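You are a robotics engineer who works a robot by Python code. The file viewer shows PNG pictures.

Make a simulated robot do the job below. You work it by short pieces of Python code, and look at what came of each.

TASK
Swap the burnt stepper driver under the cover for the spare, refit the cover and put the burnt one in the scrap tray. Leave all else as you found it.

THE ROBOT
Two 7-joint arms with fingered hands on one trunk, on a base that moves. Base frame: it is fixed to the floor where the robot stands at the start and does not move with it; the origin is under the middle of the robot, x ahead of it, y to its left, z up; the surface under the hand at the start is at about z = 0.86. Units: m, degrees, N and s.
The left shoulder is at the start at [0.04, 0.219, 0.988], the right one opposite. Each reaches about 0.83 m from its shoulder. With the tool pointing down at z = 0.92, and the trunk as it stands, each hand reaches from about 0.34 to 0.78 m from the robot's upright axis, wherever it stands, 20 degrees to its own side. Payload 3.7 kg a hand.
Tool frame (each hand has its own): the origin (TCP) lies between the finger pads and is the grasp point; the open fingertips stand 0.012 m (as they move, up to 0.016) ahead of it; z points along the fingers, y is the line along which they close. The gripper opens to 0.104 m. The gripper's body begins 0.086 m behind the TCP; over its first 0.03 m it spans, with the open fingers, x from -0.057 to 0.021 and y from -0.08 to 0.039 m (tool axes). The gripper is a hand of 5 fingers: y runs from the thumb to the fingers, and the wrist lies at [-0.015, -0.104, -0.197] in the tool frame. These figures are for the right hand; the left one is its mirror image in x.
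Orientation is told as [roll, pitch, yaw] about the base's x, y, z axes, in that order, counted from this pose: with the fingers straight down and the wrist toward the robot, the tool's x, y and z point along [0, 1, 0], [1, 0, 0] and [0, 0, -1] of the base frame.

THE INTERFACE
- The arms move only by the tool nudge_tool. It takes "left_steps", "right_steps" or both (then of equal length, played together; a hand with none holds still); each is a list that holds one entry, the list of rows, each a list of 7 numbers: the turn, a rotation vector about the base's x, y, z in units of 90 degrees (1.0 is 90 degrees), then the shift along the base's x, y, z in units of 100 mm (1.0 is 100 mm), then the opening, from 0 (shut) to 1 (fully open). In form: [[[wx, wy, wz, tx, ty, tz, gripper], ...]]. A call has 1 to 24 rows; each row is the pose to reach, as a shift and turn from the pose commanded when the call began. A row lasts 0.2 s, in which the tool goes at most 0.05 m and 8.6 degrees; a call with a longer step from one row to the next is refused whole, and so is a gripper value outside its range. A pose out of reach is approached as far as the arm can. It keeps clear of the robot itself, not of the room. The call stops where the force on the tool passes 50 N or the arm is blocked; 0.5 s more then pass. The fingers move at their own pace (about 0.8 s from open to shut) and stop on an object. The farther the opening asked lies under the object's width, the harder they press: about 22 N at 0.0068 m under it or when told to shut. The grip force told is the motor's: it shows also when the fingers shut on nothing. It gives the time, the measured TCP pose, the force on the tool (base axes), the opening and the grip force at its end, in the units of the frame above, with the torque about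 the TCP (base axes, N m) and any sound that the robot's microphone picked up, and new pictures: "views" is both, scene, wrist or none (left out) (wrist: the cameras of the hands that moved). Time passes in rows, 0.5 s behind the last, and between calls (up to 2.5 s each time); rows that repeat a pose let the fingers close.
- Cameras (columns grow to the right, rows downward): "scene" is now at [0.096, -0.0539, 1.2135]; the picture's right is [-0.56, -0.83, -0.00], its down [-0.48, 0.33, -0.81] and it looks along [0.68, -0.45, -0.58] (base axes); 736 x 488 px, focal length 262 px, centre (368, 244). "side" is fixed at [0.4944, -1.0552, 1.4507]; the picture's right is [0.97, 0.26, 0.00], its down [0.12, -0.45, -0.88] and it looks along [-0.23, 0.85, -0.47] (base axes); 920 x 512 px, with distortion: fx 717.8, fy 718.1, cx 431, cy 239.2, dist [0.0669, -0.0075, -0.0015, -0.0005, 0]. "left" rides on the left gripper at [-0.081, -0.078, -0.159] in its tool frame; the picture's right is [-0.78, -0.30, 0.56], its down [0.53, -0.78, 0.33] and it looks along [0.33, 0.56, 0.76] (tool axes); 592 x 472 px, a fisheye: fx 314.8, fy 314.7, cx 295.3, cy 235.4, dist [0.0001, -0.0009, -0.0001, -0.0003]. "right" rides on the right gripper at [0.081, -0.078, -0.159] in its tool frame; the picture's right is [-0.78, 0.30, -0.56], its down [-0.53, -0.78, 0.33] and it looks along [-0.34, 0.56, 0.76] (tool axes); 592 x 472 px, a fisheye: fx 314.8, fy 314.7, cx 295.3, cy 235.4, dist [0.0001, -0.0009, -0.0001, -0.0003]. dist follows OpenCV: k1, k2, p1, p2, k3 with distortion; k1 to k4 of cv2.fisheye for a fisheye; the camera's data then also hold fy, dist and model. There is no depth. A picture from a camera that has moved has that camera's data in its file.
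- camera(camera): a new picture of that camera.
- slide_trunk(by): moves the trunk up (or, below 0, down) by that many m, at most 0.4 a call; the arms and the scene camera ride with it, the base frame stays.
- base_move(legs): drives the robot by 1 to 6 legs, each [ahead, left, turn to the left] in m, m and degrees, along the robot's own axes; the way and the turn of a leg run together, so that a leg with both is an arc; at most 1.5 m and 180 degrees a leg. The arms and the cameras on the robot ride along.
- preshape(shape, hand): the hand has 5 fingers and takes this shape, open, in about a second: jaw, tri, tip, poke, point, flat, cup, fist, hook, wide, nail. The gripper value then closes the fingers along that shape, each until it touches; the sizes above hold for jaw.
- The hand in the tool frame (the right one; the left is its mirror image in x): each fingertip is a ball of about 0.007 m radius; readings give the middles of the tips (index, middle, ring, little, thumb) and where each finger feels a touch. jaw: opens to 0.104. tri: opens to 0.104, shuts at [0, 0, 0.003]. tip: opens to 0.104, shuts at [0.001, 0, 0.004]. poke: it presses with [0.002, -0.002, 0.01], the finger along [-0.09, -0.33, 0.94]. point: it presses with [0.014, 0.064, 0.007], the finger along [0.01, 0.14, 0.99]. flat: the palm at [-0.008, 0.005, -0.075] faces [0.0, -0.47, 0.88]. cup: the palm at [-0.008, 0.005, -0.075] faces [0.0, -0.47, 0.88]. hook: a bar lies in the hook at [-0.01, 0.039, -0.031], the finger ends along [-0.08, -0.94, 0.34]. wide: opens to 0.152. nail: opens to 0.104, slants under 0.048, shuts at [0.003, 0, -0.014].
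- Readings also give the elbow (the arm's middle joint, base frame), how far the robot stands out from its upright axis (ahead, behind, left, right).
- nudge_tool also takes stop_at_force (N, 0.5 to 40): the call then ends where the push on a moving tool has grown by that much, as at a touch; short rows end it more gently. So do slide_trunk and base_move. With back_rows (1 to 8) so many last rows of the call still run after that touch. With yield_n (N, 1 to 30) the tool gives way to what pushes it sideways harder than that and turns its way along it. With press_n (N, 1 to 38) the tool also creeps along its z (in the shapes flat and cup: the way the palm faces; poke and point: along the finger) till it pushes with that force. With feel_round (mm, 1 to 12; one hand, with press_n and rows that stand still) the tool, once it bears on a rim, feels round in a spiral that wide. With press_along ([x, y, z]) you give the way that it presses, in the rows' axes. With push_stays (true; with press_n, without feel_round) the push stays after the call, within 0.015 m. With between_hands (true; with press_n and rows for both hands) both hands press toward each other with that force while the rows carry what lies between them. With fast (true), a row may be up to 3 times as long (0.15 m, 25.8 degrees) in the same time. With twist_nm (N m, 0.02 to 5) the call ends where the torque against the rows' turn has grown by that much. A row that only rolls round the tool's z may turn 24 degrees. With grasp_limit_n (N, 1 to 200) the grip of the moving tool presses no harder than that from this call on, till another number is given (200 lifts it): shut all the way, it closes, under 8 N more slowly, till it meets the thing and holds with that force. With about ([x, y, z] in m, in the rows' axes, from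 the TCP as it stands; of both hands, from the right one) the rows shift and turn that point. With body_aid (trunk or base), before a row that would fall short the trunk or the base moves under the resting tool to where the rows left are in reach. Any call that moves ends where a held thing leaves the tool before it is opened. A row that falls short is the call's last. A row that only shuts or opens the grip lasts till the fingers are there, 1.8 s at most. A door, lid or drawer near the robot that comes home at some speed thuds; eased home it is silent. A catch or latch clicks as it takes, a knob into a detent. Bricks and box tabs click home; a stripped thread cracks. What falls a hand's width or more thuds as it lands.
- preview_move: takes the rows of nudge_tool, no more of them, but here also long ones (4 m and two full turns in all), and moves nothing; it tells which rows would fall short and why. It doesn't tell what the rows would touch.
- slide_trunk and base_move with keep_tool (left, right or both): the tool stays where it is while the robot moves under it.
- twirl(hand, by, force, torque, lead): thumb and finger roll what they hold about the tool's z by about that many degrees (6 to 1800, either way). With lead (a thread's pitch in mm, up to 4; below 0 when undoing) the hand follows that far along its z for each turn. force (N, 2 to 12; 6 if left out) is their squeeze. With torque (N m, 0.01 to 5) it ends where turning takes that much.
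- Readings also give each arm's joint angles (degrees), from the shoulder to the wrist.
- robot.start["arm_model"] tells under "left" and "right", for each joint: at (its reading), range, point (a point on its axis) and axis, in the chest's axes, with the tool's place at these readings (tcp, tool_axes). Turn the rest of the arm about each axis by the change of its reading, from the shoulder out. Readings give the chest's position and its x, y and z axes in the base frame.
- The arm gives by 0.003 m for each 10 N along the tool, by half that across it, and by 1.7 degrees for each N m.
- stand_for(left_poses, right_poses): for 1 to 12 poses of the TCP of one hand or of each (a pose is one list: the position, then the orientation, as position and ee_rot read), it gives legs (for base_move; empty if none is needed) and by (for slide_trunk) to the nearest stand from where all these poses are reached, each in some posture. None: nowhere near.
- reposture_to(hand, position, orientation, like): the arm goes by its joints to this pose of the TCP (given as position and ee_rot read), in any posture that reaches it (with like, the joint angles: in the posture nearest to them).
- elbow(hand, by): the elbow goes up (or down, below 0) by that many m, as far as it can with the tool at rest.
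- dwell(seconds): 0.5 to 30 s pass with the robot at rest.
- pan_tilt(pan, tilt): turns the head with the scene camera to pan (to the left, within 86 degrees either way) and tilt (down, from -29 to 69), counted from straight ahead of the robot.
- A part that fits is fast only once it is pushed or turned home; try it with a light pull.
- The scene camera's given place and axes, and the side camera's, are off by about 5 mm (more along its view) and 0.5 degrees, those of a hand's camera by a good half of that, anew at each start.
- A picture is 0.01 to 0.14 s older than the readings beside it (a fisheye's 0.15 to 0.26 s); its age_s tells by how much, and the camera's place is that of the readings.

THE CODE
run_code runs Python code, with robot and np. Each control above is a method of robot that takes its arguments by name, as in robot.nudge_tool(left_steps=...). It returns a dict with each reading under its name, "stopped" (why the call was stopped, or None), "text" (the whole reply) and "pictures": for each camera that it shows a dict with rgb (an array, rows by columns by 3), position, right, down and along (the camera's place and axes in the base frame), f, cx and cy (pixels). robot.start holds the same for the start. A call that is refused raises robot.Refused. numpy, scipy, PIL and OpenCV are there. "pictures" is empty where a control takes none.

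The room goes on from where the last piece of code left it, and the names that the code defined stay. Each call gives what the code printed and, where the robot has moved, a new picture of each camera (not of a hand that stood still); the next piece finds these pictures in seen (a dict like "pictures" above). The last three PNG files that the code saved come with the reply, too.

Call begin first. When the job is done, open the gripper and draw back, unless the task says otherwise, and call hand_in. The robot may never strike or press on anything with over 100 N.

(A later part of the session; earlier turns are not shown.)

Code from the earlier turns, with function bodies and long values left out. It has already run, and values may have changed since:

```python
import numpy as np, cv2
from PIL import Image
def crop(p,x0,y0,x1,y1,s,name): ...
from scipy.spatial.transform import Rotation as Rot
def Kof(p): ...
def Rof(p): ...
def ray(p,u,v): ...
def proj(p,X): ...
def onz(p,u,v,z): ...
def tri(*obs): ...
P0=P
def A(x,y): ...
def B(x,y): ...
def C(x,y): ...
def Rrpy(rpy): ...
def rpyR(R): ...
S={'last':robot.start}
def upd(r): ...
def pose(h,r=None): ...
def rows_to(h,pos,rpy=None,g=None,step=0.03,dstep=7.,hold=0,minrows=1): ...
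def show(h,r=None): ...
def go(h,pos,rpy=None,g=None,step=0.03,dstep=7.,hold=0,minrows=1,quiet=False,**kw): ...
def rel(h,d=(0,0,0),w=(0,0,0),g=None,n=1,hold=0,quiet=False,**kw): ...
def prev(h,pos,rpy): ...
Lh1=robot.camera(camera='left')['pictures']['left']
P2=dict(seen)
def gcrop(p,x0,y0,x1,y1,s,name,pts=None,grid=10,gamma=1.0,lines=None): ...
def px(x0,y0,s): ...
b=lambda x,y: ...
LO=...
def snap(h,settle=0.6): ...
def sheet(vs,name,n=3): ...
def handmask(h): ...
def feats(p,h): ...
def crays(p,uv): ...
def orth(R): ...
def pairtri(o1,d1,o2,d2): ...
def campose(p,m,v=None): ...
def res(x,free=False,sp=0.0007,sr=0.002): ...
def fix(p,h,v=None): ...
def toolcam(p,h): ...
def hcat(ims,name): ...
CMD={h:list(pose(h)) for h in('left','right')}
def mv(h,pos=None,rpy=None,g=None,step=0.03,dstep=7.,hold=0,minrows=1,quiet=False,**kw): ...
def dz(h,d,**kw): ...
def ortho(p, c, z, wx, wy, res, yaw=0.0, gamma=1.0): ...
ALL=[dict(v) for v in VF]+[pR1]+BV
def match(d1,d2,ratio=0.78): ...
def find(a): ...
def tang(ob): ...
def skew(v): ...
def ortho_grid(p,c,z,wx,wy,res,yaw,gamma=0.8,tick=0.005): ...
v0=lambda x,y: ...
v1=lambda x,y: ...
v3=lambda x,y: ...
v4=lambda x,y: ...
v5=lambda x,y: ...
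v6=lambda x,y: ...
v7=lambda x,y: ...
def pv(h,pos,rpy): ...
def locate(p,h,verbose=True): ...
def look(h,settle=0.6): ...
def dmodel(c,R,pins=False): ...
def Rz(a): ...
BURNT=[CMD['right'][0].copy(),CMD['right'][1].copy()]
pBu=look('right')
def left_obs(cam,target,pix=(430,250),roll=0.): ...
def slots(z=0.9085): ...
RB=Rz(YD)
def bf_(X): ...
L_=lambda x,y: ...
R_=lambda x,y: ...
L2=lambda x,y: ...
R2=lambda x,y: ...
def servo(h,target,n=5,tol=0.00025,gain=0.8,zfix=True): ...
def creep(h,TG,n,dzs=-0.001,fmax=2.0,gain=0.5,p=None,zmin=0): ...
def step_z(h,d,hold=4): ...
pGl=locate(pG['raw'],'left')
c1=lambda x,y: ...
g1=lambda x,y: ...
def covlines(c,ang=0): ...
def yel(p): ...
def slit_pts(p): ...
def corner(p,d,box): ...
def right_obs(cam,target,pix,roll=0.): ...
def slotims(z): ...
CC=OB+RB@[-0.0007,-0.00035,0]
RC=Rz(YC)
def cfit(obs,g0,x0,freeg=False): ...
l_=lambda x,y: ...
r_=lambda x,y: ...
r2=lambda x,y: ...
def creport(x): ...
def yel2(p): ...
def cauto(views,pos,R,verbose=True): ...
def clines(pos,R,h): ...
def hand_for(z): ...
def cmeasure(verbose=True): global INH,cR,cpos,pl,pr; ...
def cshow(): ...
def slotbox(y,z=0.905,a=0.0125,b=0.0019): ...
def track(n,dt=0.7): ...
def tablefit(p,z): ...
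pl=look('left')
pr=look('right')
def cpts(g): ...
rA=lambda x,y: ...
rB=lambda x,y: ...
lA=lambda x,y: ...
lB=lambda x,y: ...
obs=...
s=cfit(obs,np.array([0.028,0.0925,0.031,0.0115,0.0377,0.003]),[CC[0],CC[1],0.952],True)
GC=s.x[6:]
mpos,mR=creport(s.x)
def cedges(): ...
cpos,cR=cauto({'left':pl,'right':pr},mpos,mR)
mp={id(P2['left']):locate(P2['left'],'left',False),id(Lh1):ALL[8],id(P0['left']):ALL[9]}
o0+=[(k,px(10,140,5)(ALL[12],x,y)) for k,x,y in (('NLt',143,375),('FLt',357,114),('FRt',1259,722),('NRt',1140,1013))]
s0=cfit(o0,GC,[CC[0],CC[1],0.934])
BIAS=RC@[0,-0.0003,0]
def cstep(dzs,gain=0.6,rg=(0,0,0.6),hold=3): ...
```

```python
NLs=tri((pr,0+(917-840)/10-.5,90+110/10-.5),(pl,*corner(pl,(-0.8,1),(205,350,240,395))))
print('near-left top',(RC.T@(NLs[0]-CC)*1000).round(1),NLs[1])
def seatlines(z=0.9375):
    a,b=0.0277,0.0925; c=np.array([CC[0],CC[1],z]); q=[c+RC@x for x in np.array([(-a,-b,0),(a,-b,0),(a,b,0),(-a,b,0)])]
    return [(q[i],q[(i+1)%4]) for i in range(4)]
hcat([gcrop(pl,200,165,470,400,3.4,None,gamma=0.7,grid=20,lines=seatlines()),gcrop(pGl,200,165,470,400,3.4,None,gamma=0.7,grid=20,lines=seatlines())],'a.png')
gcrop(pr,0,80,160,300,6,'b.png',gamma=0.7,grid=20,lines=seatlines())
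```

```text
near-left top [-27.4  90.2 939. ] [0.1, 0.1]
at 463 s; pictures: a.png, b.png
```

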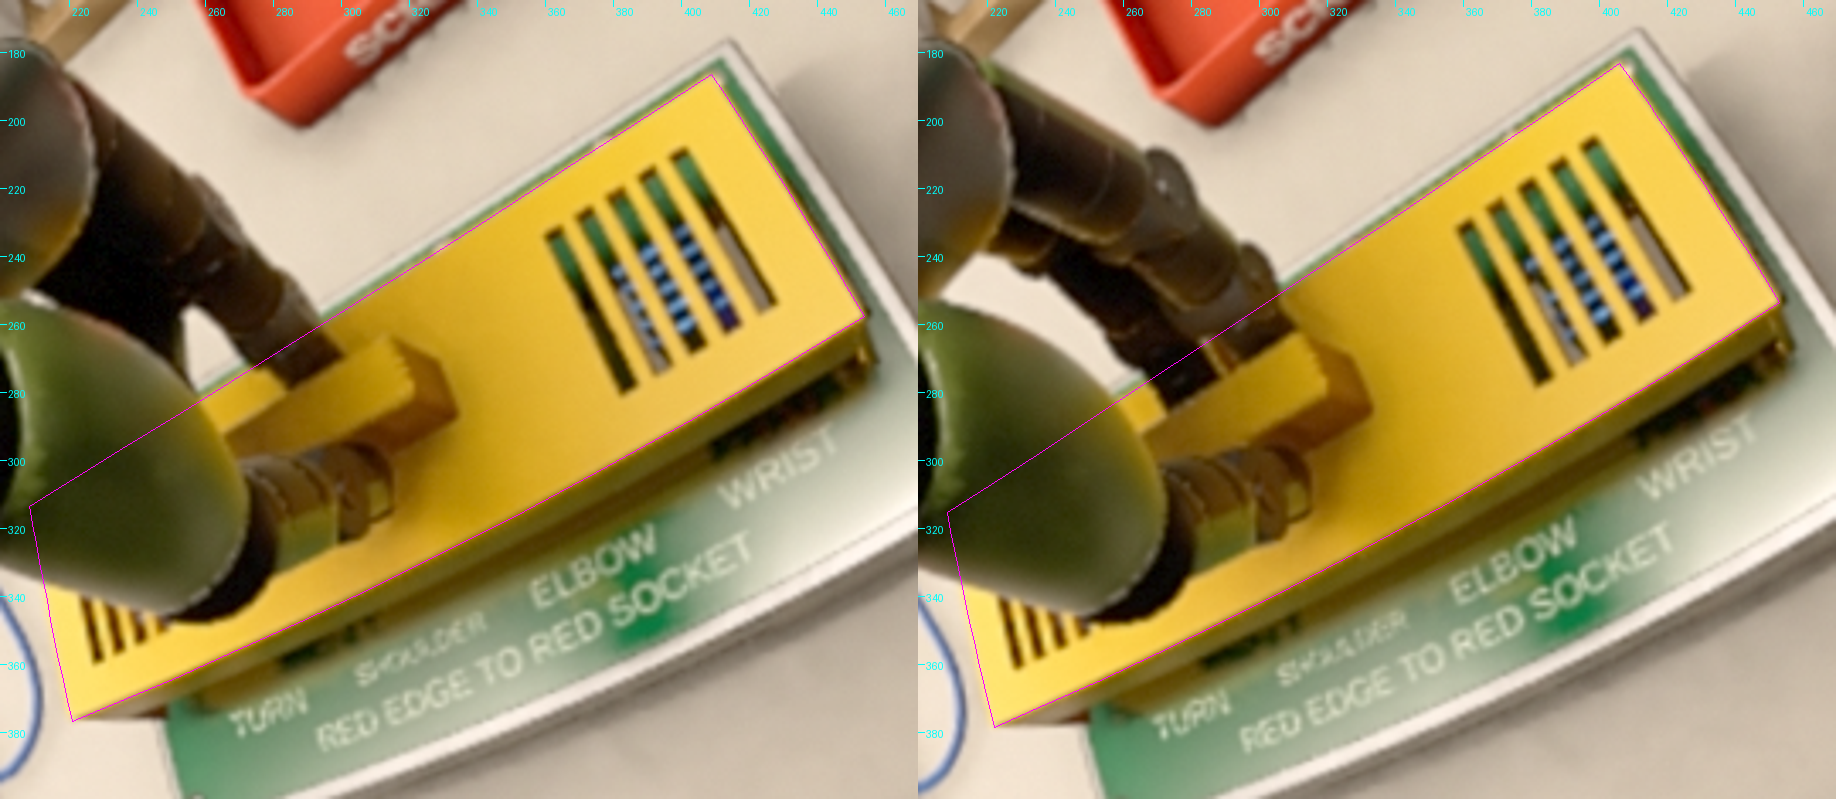

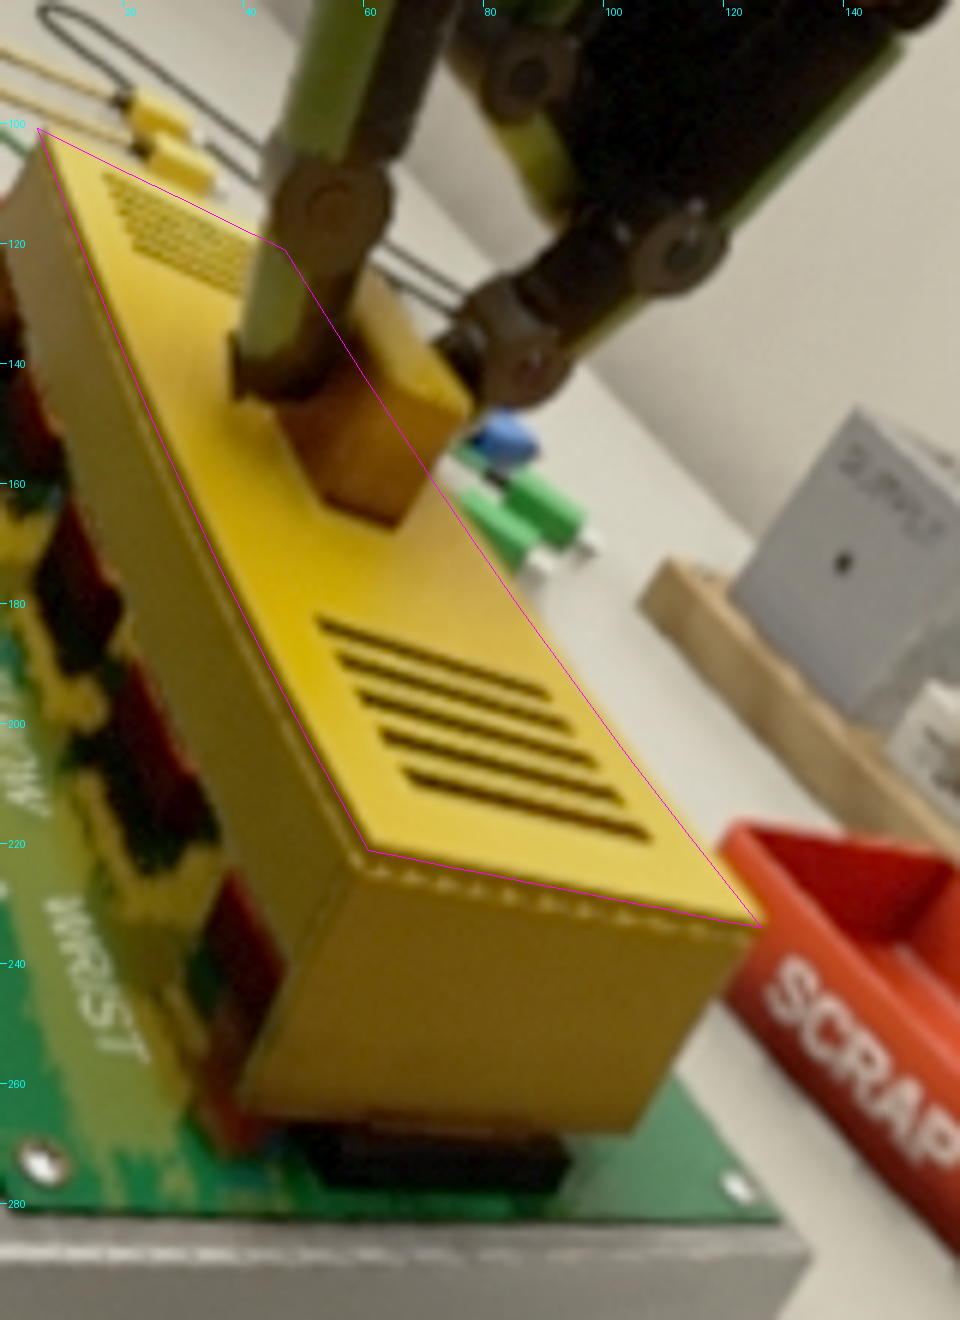

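```python
for k in range(10):
    f,p=step_z('left',-0.0008)
    if f[2]>7: break
for k in range(16):
    f,p=step_z('left',0.001 if f[2]>3 else 0.0005)
    if f[2]<-1.6 or p['pv'][2]>0.9545: break
q1=look('right',0)
for k in range(10):
    f,p=step_z('left',-0.001)
    if f[2]>5: break
for k in range(10):
    f,p=step_z('left',0.0008)
    if f[2]<1.5: break
mv('left',g=0.15,hold=3); mv('left',g=0.33,hold=2)
dz('left',0.06,step=0.01,hold=1)
pl=look('left'); pr=look('right',0)
hcat([gcrop(q,0,80,160,300,5,None,gamma=0.7,grid=20,lines=seatlines()) for q in (q1,pr)],'a.png')
gcrop(pl,240,180,510,420,4,'b.png',gamma=0.7,grid=20,lines=seatlines())
```

```text
cmd z 0.9500 TCP [ 0.06 23.49 39.77] F [-1.5  2.5  2.8] None None
cmd z 0.9492 TCP [ 0.08 23.45 39.59] F [-1.6  2.4  4.6] None None
cmd z 0.9484 TCP [ 0.11 23.63 39.58] F [-1.8  0.8  4.8] None None
cmd z 0.9476 TCP [ 0.09 23.49 39.53] F [-1.2  1.7  5.9] None None
cmd z 0.9468 TCP [ 0.12 23.5  39.51] F [-1.4  2.   6.1] None None
cmd z 0.9460 TCP [ 0.12 23.53 39.3 ] F [-1.7  1.3  7.8] None None
cmd z 0.9470 TCP [-0.03 23.51 39.31] F [0.6 1.3 6.5] None None
cmd z 0.9480 TCP [-0.06 23.48 39.42] F [0.6 1.1 6.3] None None
cmd z 0.9490 TCP [-0.06 23.5  39.46] F [0.8 1.2 4.7] None None
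cmd z 0.9500 TCP [-0.04 23.53 39.64] F [-0.4  1.1  2.8] None None
cmd z 0.9505 TCP [ 0.04 23.65 39.79] F [-0.9  0.1  1.3] None None
cmd z 0.9510 TCP [ 0.11 23.76 39.75] F [-1.6 -0.4  1.3] None None
cmd z 0.9515 TCP [ 0.11 23.56 39.91] F [-1.9  0.4  0.6] None None
cmd z 0.9520 TCP [ 0.11 23.49 39.95] F [-1.8  1.6 -1.3] None None
cmd z 0.9525 TCP [ 0.1  23.5  40.02] F [-2.   1.8 -1.5] None None
cmd z 0.9530 TCP [ 0.05 23.45 40.15] F [-2.1  1.8 -3.4] None None
right located: inliers 190 / 242 shift [0.9 0.8 1. ] TCP [ 0.4712 -0.4444  0.9759] [ -4.56 -49.9   21.56] | vs cmd [1.2 0.6 0.9]
cmd z 0.9520 TCP [ 0.09 23.55 40.18] F [-2.4  0.8 -2.5] None None
cmd z 0.9510 TCP [ 0.06 23.61 40.1 ] F [-2.5 -0.  -0.7] None None
cmd z 0.9500 TCP [ 0.12 23.53 39.85] F [-2.6  1.1  1.4] None None
cmd z 0.9490 TCP [ 0.1  23.49 39.67] F [-2.8  1.2  3.2] None None
cmd z 0.9480 TCP [ 0.13 23.49 39.7 ] F [-3.   1.6  3.1] None None
cmd z 0.9470 TCP [ 0.1  23.46 39.58] F [-3.   1.8  5. ] None None
cmd z 0.9460 TCP [ 0.12 23.45 39.33] F [-2.9  1.7  6.7] None None
cmd z 0.9468 TCP [ 0.12 23.44 39.29] F [-3.1  1.8  6.7] None None
cmd z 0.9476 TCP [ 0.11 23.44 39.46] F [-2.8  1.8  5.2] None None
cmd z 0.9484 TCP [ 0.1  23.42 39.59] F [-2.8  1.6  3.7] None None
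cmd z 0.9492 TCP [ 0.11 23.45 39.67] F [-2.8  1.7  1.5] None None
cmd z 0.9500 TCP [ 0.13 23.46 39.67] F [-2.3  1.2  1.8] None None
cmd z 0.9508 TCP [ 0.14 23.44 39.84] F [-2.7  1.5 -0.2] None None
left pos [0.4652, -0.2396, 0.9501] rot [-0.4, -0.3, -14.6] F [0.7, -0.3, -0.6] T [-0.01, 0.0, 0.01] open 0.0151 gf 0.0 stop None
   err mm [ 1.4 -0.4 -0.7] meanF [-0.58, 0.48, 0.07] []
left pos [0.4647, -0.239, 0.9513] rot [-0.4, -0.3, -14.6] F [0.3, 0.1, 0.3] T [0.02, 0.0, 0.02] open 0.0319 gf 0.0 stop None
   err mm [0.9 0.2 0.5] meanF [0.02, -0.1, -0.23] []
left pos [0.4637, -0.2399, 1.0117] rot [-0.4, -0.3, -14.6] F [-0.9, -0.2, 0.0] T [0.0, -0.01, -0.03] open 0.0319 gf 0.0 stop None
   err mm [-0.1 -0.7  0.9] meanF None []
left located: inliers 251 / 316 shift [-0.6  0.6  0.7] TCP [ 0.4635 -0.2377  1.0119] [ -0.55  -0.4  -14.53] | vs cmd [-0.3  1.5  1.1]
right located: inliers 182 / 227 shift [1.  0.7 1.2] TCP [ 0.4713 -0.4446  0.9759] [ -4.53 -49.89  21.54] | vs cmd [1.3 0.4 0.9]
at 500 s; pictures: scene, left, side, a.png, b.png
```

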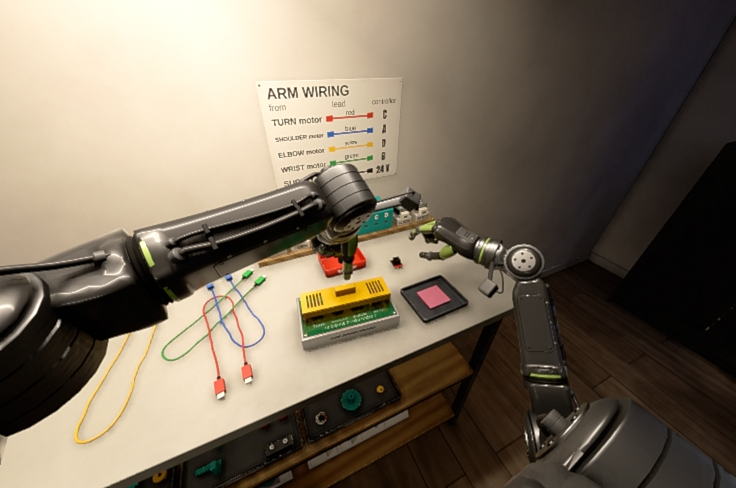

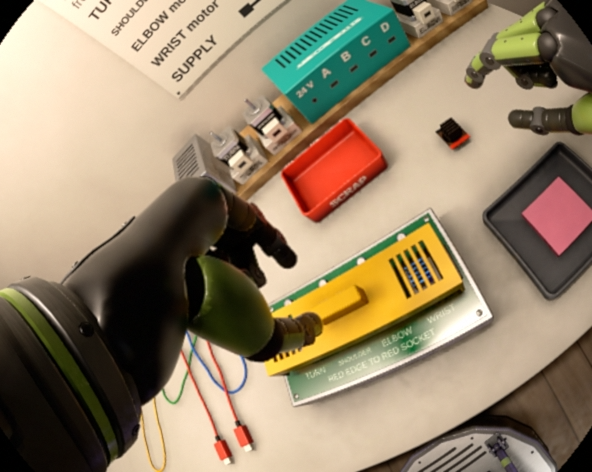

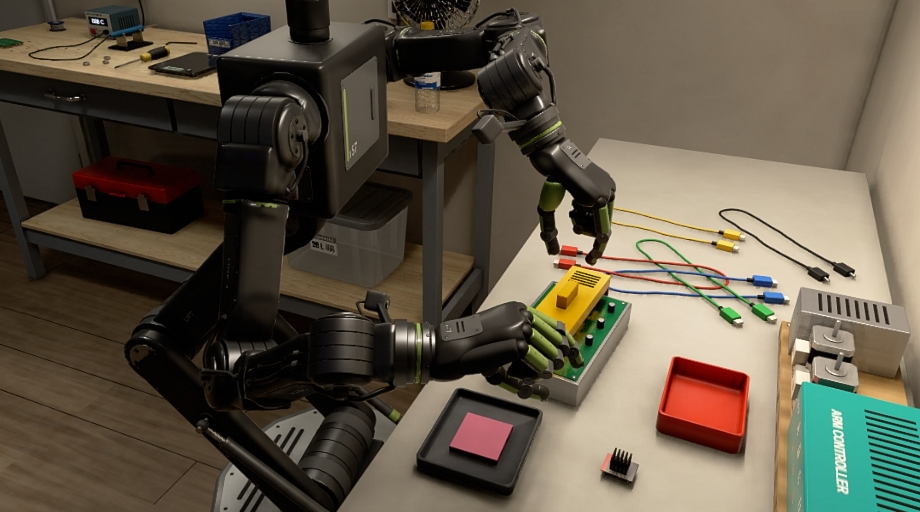

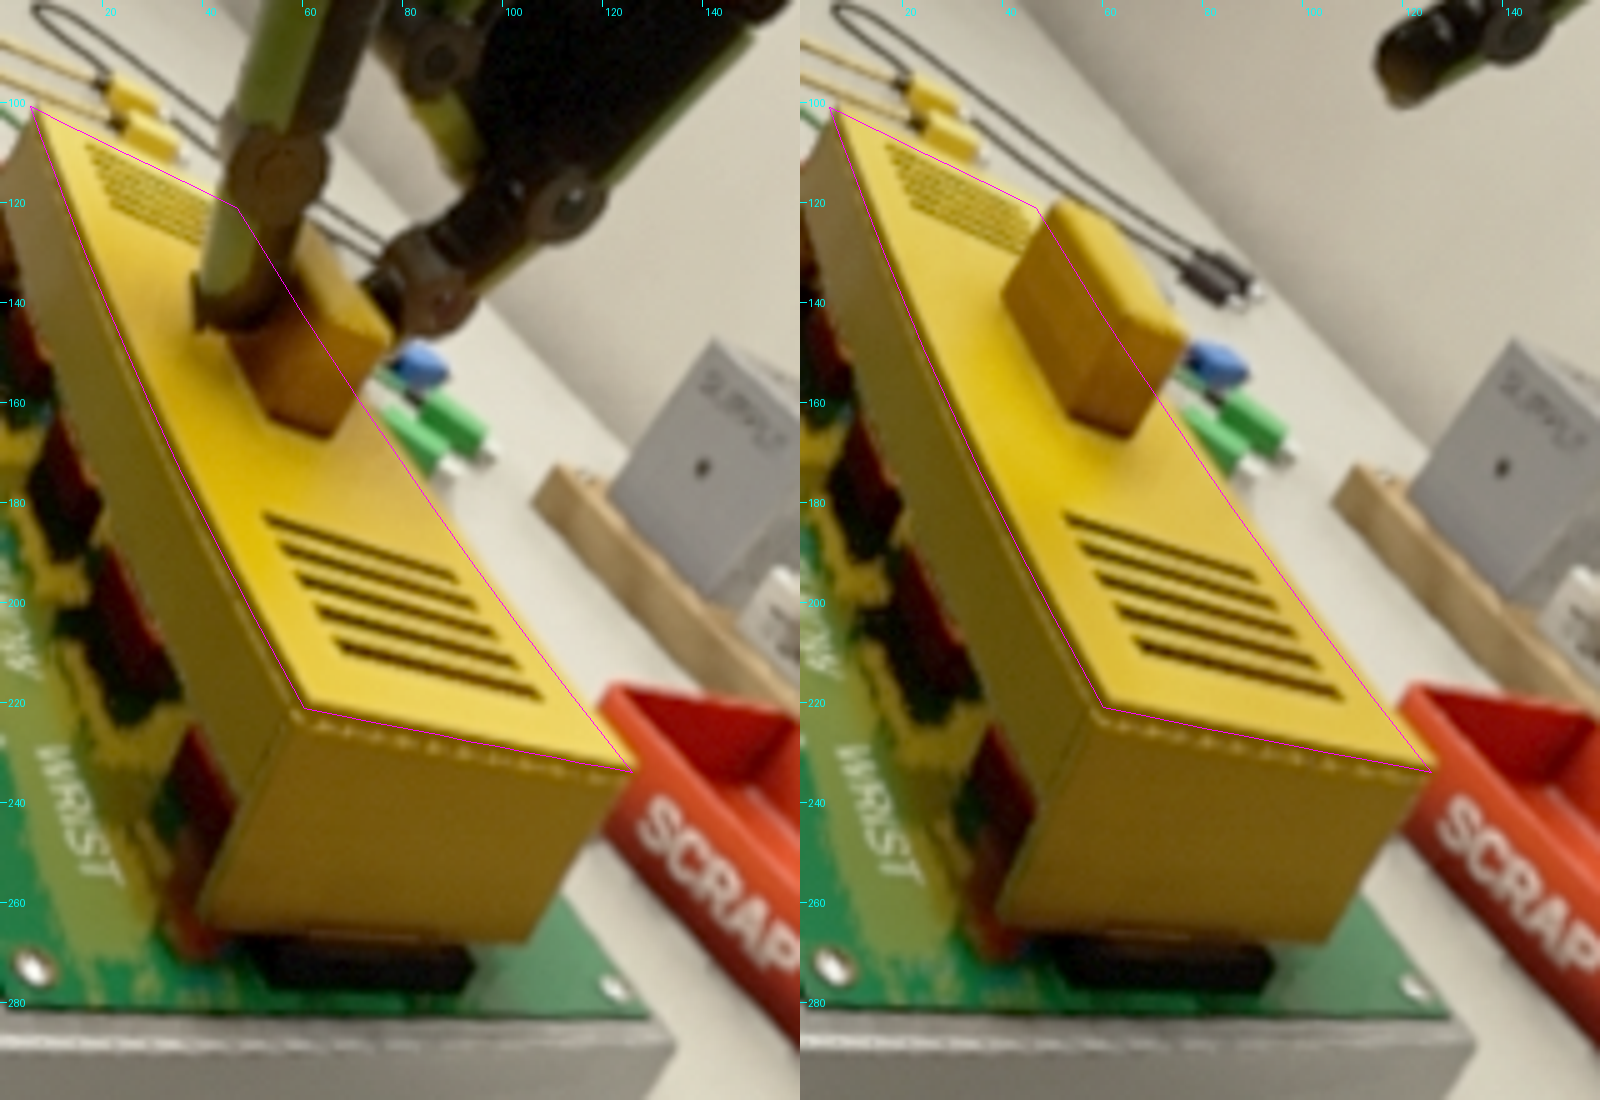

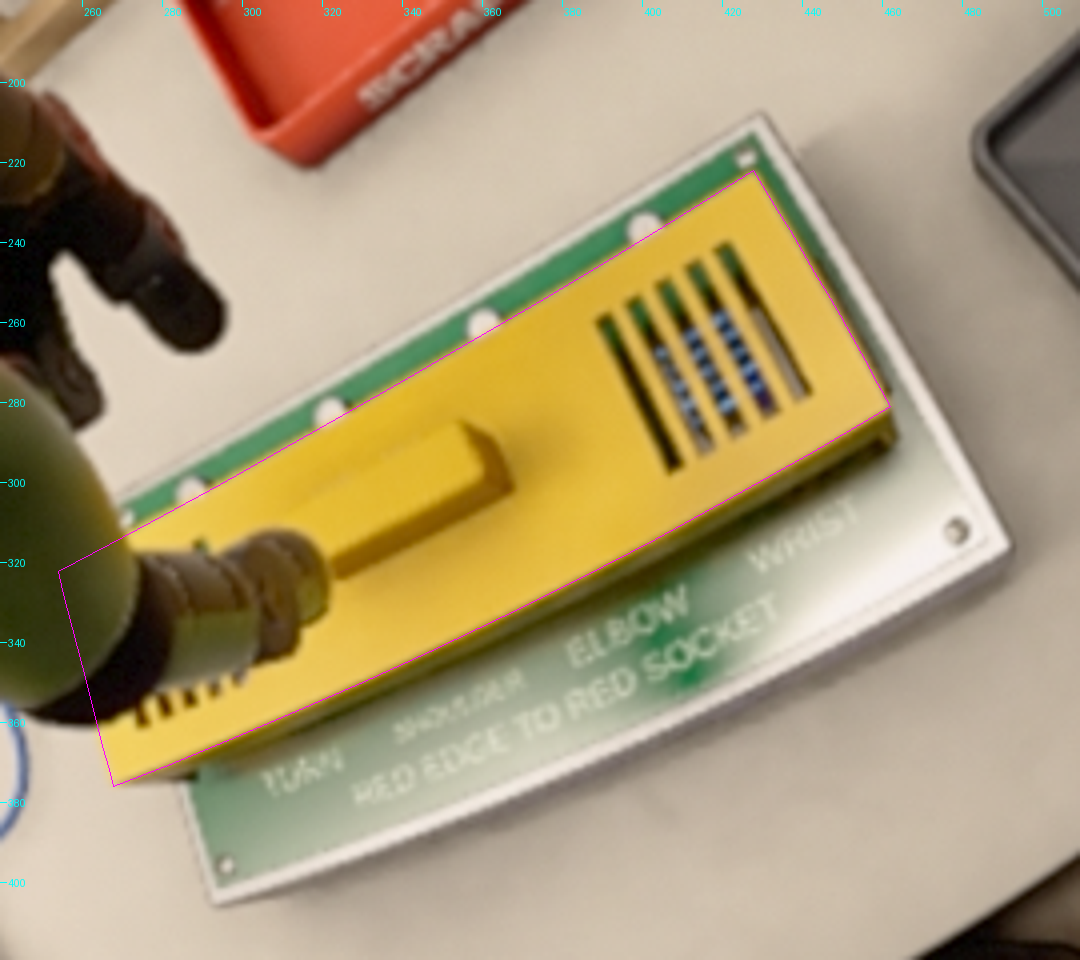

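```python
mv('left',[0.46,-0.20,1.06],step=0.02)
mv('left',[0.46,0.10,1.10],[0,0,-10])
mv('right',[0.46,-0.52,1.02],step=0.015)
r=mv('right',[0.48,-0.50,1.02],[0,0,0],dstep=5,step=0.015); print(r['right_joint angles'],r['right_elbow'])
pv('right',BURNT[0],BURNT[1])
r=mv('right',BURNT[0]+[0,0,0.09],BURNT[1],step=0.02); print(r['right_joint angles'],r['right_elbow'])
r=mv('right',BURNT[0]+[0,0,0.03],step=0.012,hold=2); print(r['right_joint angles'],r['right_elbow'])
p=look('right')
BU=pBu['pv']+pBu['Rv']@[0.0015,0,0.0140]
hcat([gcrop(q,220,240,330,350,7,None,gamma=0.7,lines=dmodel(BU,Rz(-16))) for q in (p,pBu)],'a.png')
```

```text
left pos [0.4634, -0.1976, 1.0599] rot [-0.5, -0.3, -14.6] F [-0.2, -0.1, 0.7] T [0.01, 0.02, 0.03] open 0.0319 gf 0.1 stop None
   err mm [ 3.4  2.4 -0.1] meanF None []
left pos [0.4615, 0.1005, 1.0999] rot [-0.2, -0.3, -10.1] F [-0.8, 0.5, 0.2] T [0.01, 0.03, 0.0] open 0.0319 gf 0.0 stop None
   err mm [ 1.5  0.5 -0.1] meanF None []
right pos [0.46, -0.5186, 1.0201] rot [-4.4, -49.9, 21.5] F [0.6, 0.4, 0.9] T [0.02, 0.0, -0.02] open 0.0354 gf 0.0 stop None
   err mm [0.  1.4 0.1] meanF None []
right pos [0.4828, -0.4997, 1.0199] rot [0.2, 0.2, -0.3] F [-1.4, -0.7, -1.0] T [-0.01, 0.02, 0.02] open 0.0354 gf 0.0 stop None
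   err mm [ 2.8  0.3 -0.1] meanF None []
[43.9, 70.0, -9.5, 90.8, 70.1, -88.3, 4.4] [0.1319, -0.5174, 1.0568]
[ 0.545 -0.45   0.885] [[ 0.2698  0.9629  0.0017]
 [ 0.9629 -0.2698 -0.0005]
 [ 0.      0.0017 -1.    ]] every row is in reach
right pos [0.547, -0.449, 0.9753] rot [0.3, -0.3, -15.7] F [0.4, 0.1, 0.5] T [0.02, -0.01, -0.01] open 0.0354 gf 0.0 stop None
   err mm [2.  1.  0.3] meanF None []
[50.9, 56.6, -21.3, 90.8, 48.7, -89.1, 25.3] [0.1913, -0.4784, 1.0245]
right pos [0.546, -0.4489, 0.9138] rot [0.3, -0.2, -15.7] F [-0.5, 0.4, 0.3] T [0.0, 0.0, 0.02] open 0.0354 gf 0.1 stop None
   err mm [ 1.   1.1 -1.2] meanF [-0.04, 0.1, -0.19] []
[41.2, 57.2, -20.5, 91.9, 47.0, -80.9, 27.1] [0.1721, -0.4826, 1.0015]
right located: inliers 97 / 154 shift [-2.3  1.1  1.2] TCP [ 0.5449 -0.4483  0.9149] [  0.21  -0.24 -15.68] | vs cmd [-0.1  1.7 -0.1]
at 512 s; pictures: scene, right, left, side, a.png
```

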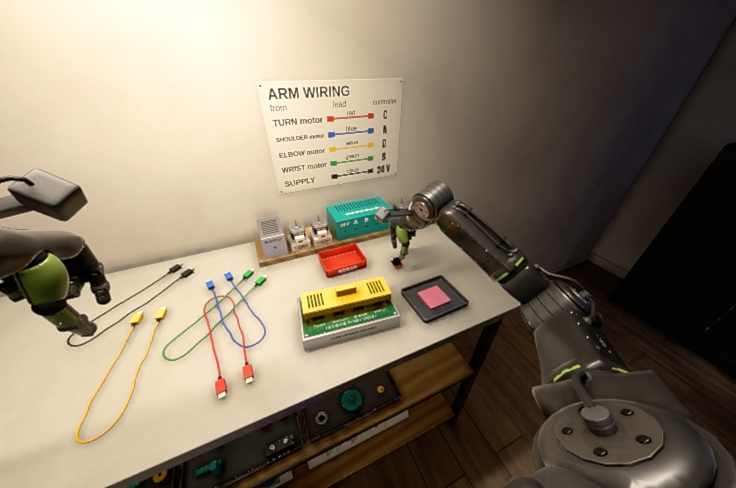

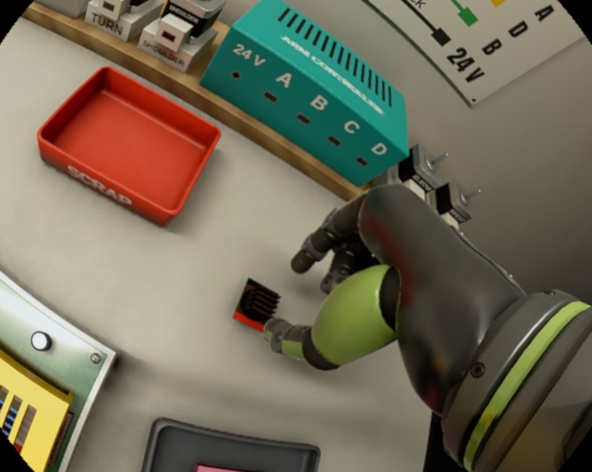

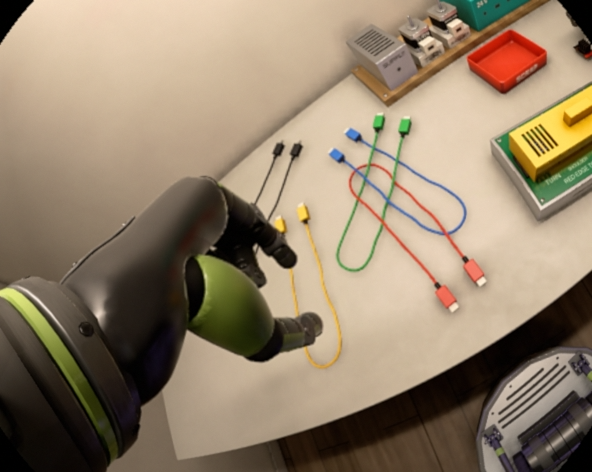

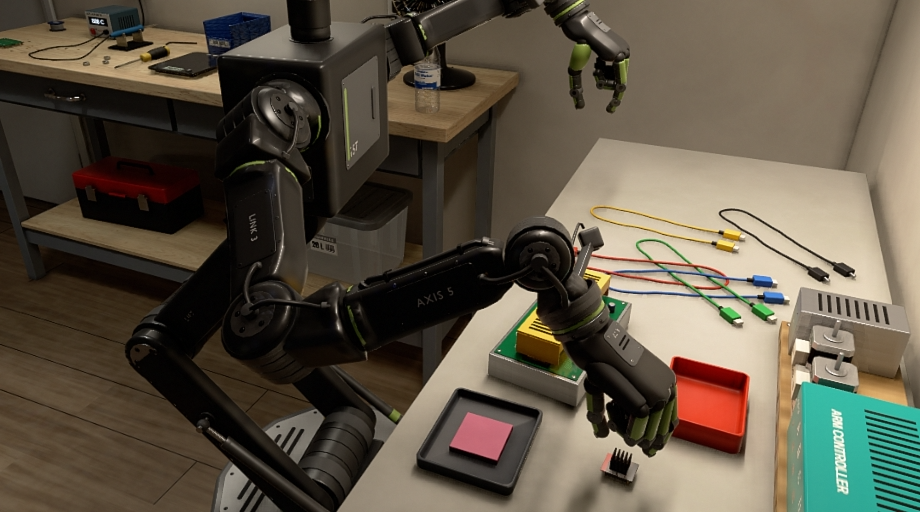

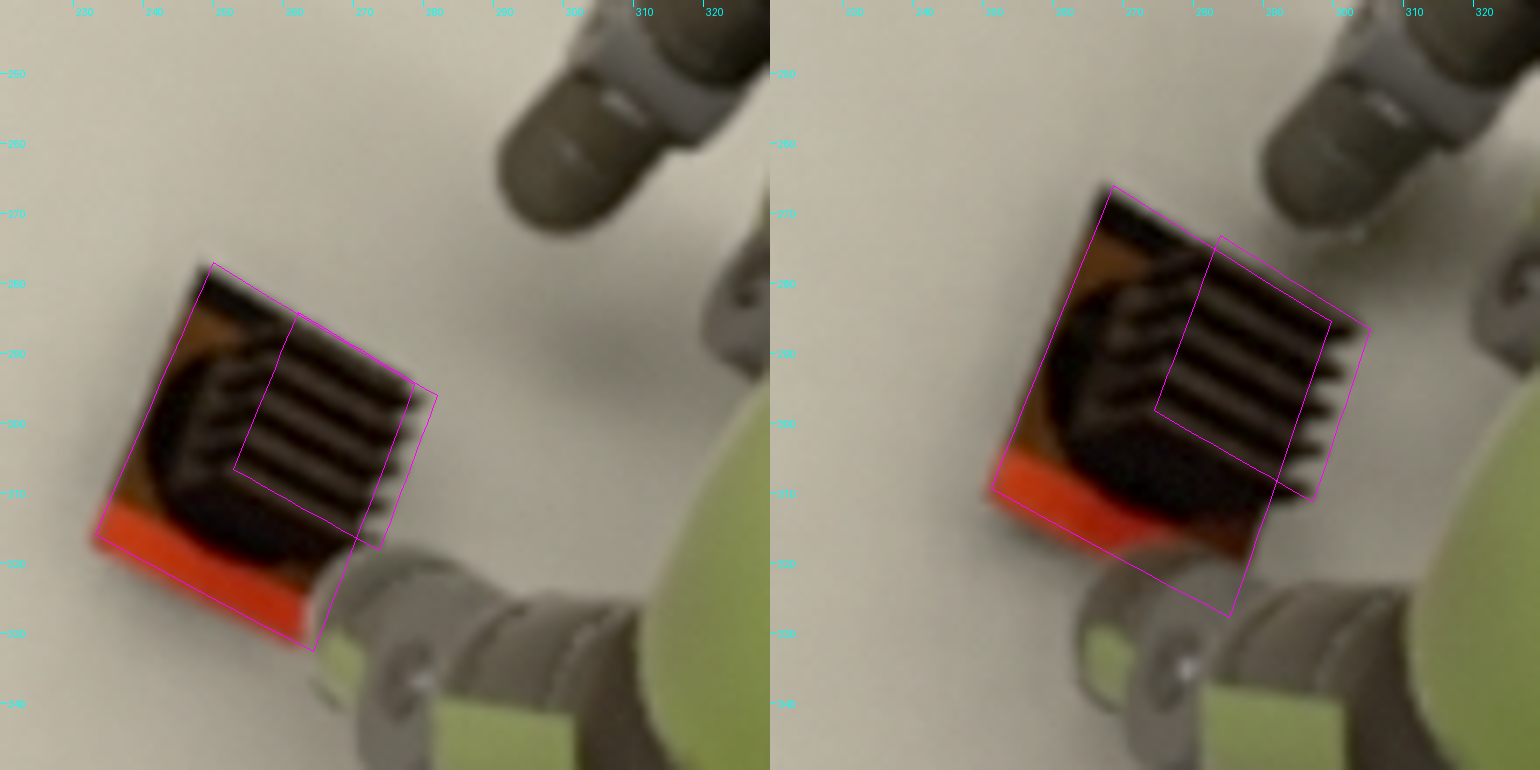

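```python
r=mv('right',BURNT[0]+[-0.0006,0.0008,0.0005],step=0.006,hold=2)
r=mv('right',g=0.22,hold=2)
r=mv('right',g=0.0,hold=6)
r=dz('right',0.01,step=0.004,hold=1)
r=dz('right',0.06,step=0.012)
if r['right_opening']>0.008:
    r=mv('right',[0.633,-0.323,0.955],[0,0,-9],step=0.015); print(r['right_joint angles'],r['right_elbow'])
    r=mv('right',[0.633,-0.323,0.915],step=0.01,hold=2); print(r['right_joint angles'],r['right_elbow'])
```

```text
right pos [0.5432, -0.4486, 0.8853] rot [0.3, -0.2, -15.6] F [-0.3, -0.3, 0.3] T [0.05, 0.01, -0.02] open 0.0354 gf 0.0 stop None
   err mm [-1.2  0.6 -0.2] meanF [0.32, 0.01, -0.38] []
right pos [0.5432, -0.4487, 0.8855] rot [0.3, -0.2, -15.7] F [-0.5, -0.8, 1.1] T [-0.01, 0.01, 0.01] open 0.0212 gf 0.0 stop None
   err mm [-1.2  0.5  0. ] meanF [0.12, 0.14, 0.04] []
right pos [0.5432, -0.4486, 0.8854] rot [0.3, -0.2, -15.7] F [0.8, -0.6, 0.1] T [-0.02, 0.02, -0.01] open 0.0123 gf 14.2 stop None
   err mm [-1.2  0.6 -0.1] meanF [-0.07, -0.11, -0.01] [('right_touch', [[0.0012, 0.0078, 0.0038], None, None, None, [0.0, -0.0091, 0.0021]])]
right pos [0.5453, -0.4482, 0.8946] rot [0.3, -0.2, -15.7] F [0.8, -0.1, 0.2] T [0.0, -0.02, 0.0] open 0.0123 gf 13.9 stop None
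   err mm [ 0.9  1.  -0.9] meanF None [('right_touch', [[0.0008, 0.0085, 0.0043], None, None, None, [0.0002, -0.0093, 0.003]])]
right pos [0.545, -0.4489, 0.9558] rot [0.2, -0.2, -15.7] F [0.0, 0.1, -0.3] T [0.01, 0.01, -0.01] open 0.0123 gf 14.2 stop None
   err mm [0.6 0.3 0.3] meanF None [('right_touch', [[0.0012, 0.0087, 0.0033], None, None, None, [0.0006, -0.0093, 0.0029]])]
right pos [0.6333, -0.3223, 0.9556] rot [0.2, 0.2, -9.0] F [-0.2, 0.9, -1.0] T [0.01, -0.01, -0.02] open 0.0117 gf 13.8 stop None
   err mm [0.3 0.7 0.6] meanF None [('right_touch', [[0.0013, 0.0089, 0.0041], None, None, None, [0.0009, -0.0087, 0.0022]])]
[62.1, 36.0, -32.2, 78.6, 37.8, -88.0, 25.5] [0.2811, -0.3965, 1.0144]
right pos [0.633, -0.3226, 0.9162] rot [0.2, 0.2, -9.0] F [-0.2, -0.2, 0.6] T [-0.02, 0.04, -0.01] open 0.0117 gf 14.1 stop None
   err mm [0.  0.4 1.2] meanF [0.03, -0.01, -0.44] [('right_touch', [[0.0011, 0.0098, 0.0041], None, None, None, [0.0009, -0.0088, 0.003]])]
[57.1, 36.4, -32.2, 79.2, 36.6, -83.6, 26.2] [0.2686, -0.3989, 0.9974]
at 524 s; pictures: scene, right, side
```

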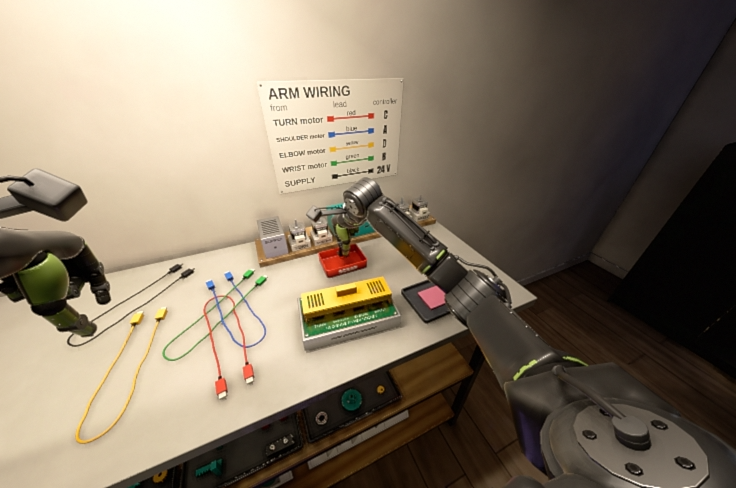

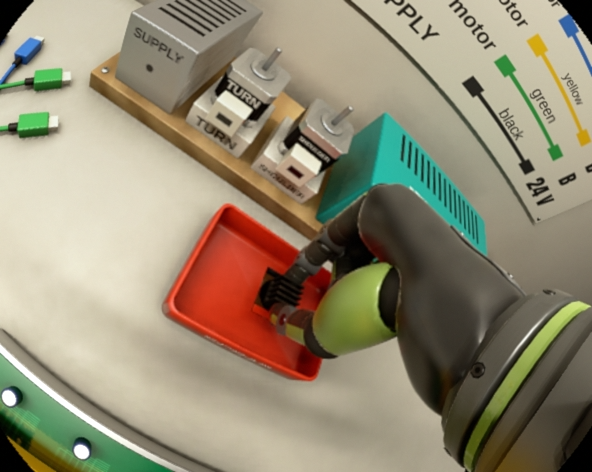

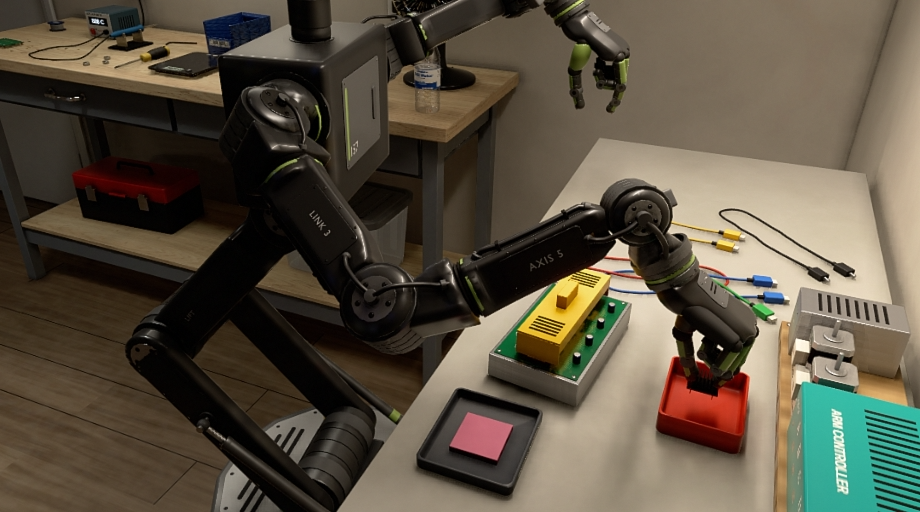

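```python
r=mv('right',[0.634,-0.323,0.897],step=0.005,hold=1)
for k in range(14):
    r=dz('right',-0.001,hold=2,quiet=True); f=r['right_mean force']; print(CMD['right'][0][2].round(4),r['right_position'],f)
    if f[2]>0.8: break
if f[2]>0.8:
    mv('right',g=0.2,hold=3); mv('right',g=0.31,hold=2)
    r=dz('right',0.09,step=0.01,hold=1)
    p=look('right'); gcrop(p,120,210,340,410,5,'a.png',gamma=0.8,grid=20)
```

```text
right pos [0.6349, -0.3227, 0.8965] rot [0.2, 0.3, -9.0] F [0.3, 0.7, -0.2] T [-0.03, 0.01, 0.01] open 0.0117 gf 14.1 stop None
   err mm [ 0.9  0.3 -0.5] meanF None [('right_touch', [[0.0011, 0.0092, 0.0033], None, None, None, [0.0009, -0.0089, 0.0031]])]
0.896 [0.6343, -0.3211, 0.8962] [0.08, -0.44, -0.44]
0.895 [0.6351, -0.3214, 0.8934] [0.07, -0.13, -0.31]
0.894 [0.6352, -0.3216, 0.8927] [0.07, -0.05, -0.02]
0.893 [0.6347, -0.3216, 0.8934] [0.13, 0.04, -0.13]
0.892 [0.635, -0.3215, 0.8929] [-0.12, -0.29, 0.07]
0.891 [0.635, -0.3201, 0.8904] [-0.12, 0.56, 0.02]
0.89 [0.6343, -0.3223, 0.8894] [-0.02, -0.09, -0.09]
0.889 [0.6344, -0.3224, 0.889] [0.07, -0.01, -0.13]
0.888 [0.6346, -0.3223, 0.8885] [-0.73, -0.12, 1.77]
right pos [0.634, -0.3216, 0.8882] rot [0.2, 0.2, -9.0] F [0.4, 0.2, -0.5] T [-0.02, -0.03, 0.0] open 0.0204 gf 0.0 stop None
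   err mm [0.  1.4 0.2] meanF [-0.26, -0.04, 0.69] []
right pos [0.634, -0.3216, 0.8882] rot [0.2, 0.2, -9.0] F [-0.1, -0.1, 0.1] T [0.0, 0.0, 0.01] open 0.0316 gf 0.1 stop None
   err mm [0.  1.4 0.2] meanF [0.19, -0.12, 0.23] []
right pos [0.6338, -0.3207, 0.9795] rot [0.2, 0.2, -9.0] F [0.3, -0.2, -0.1] T [0.0, -0.02, 0.02] open 0.0316 gf 0.0 stop None
   err mm [-0.2  2.3  1.5] meanF None []
right located: inliers 149 / 223 shift [-1.9 -0.1  0.5] TCP [ 0.6324 -0.3224  0.9782] [ 0.19  0.3  -9.01] | vs cmd [-1.6  0.6  0.2]
at 537 s; pictures: scene, right, side, a.png
```

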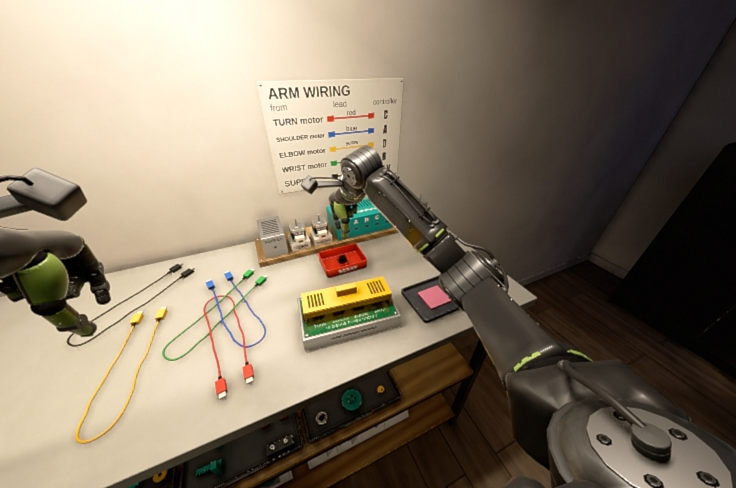

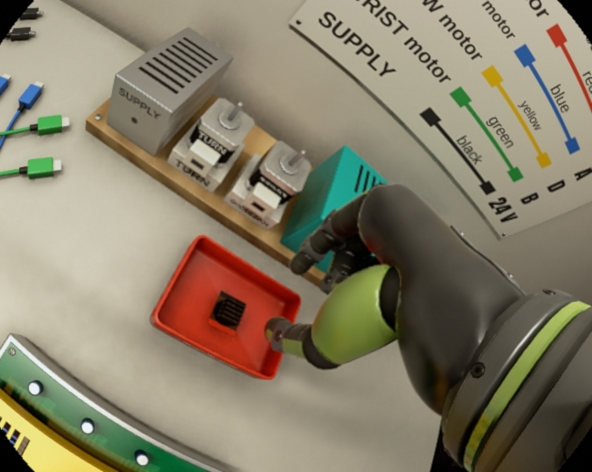

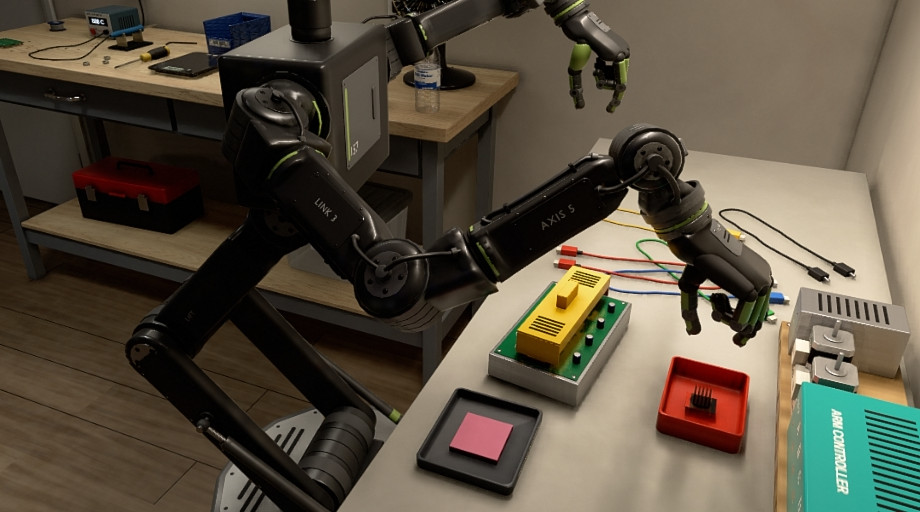

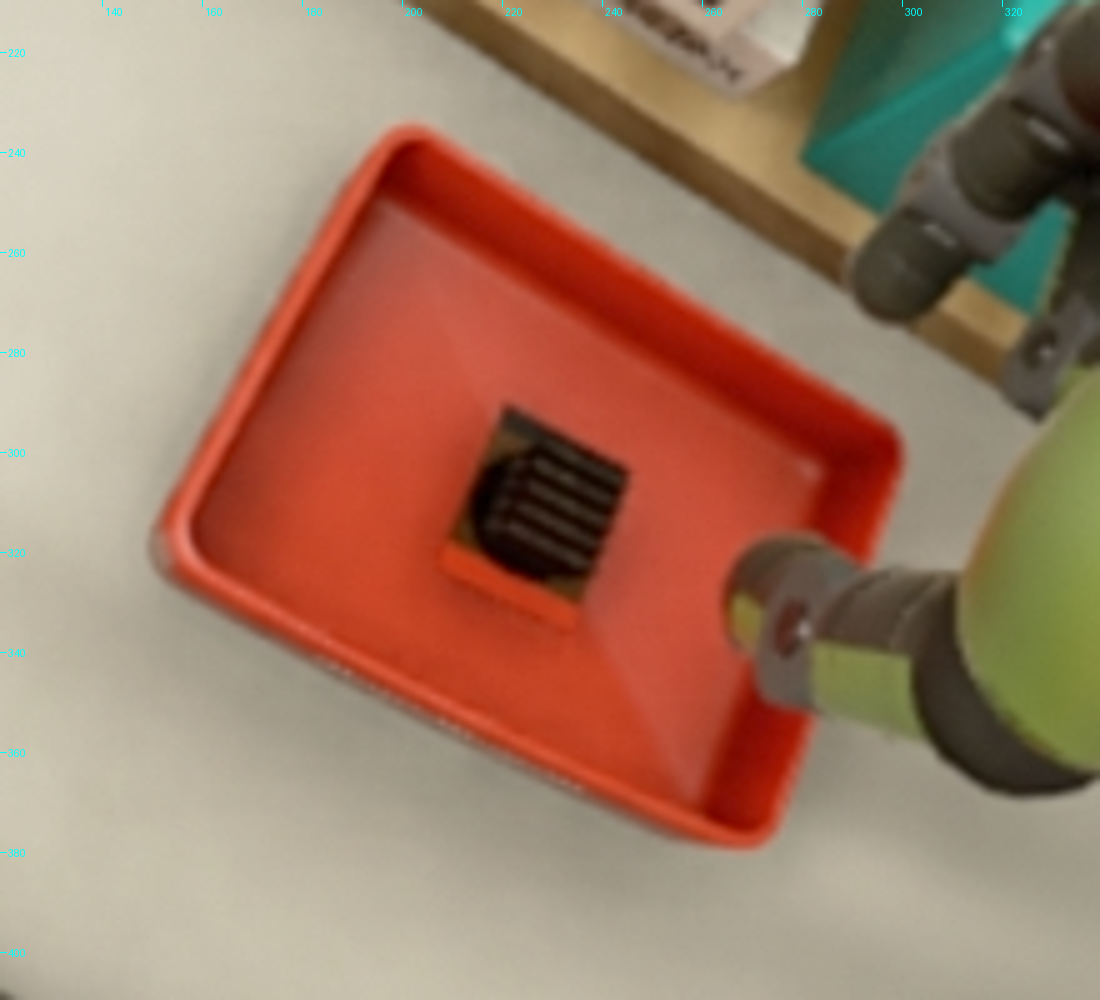

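```python
mv('right',[0.58,-0.36,1.05],step=0.02)
mv('right',[0.38,-0.50,1.12],[0,0,0],g=1.0,hold=3)
mv('left',[0.42,0.18,1.15],[0,0,0],g=1.0,hold=3)
upd(robot.dwell(seconds=2))
sN=snap('side',0)
i0=gcrop(P0['side'],400,130,920,512,1.8,None,grid=0); i1=gcrop(sN,400,130,920,512,1.8,None,grid=0)
hcat([i0,i1],'a.png')
d=np.abs(cv2.GaussianBlur(sN['rgb'],(3,3),0).astype(int)-cv2.GaussianBlur(P0['side']['rgb'],(3,3),0).astype(int)).max(2)
Image.fromarray(np.clip(d*3,0,255).astype(np.uint8)).crop((400,130,920,512)).resize((1040,764)).save('b.png')
hcat([gcrop(q,480,255,640,410,5,None,gamma=0.7,grid=0) for q in (P0['side'],sN)],'c.png')
```

```text
right pos [0.5802, -0.3602, 1.0487] rot [0.3, 0.1, -9.1] F [0.2, 0.2, 0.0] T [0.01, -0.01, -0.02] open 0.0316 gf 0.1 stop None
   err mm [ 0.2 -0.2 -1.3] meanF None []
right pos [0.38, -0.4993, 1.1196] rot [0.3, 0.1, -0.1] F [0.8, 0.0, 0.0] T [0.01, 0.01, 0.0] open 0.0987 gf 0.1 stop None
   err mm [ 0.   0.7 -0.4] meanF [0.02, 0.12, -0.06] []
left pos [0.4191, 0.1784, 1.1492] rot [-0.2, -0.2, -0.3] F [-0.4, 0.0, -0.2] T [0.01, -0.01, -0.02] open 0.101 gf 0.0 stop None
   err mm [-0.9 -1.6 -0.8] meanF [-0.03, 0.42, 0.35] []
at 545 s; pictures: scene, right, left, side, a.png, b.png, c.png
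```

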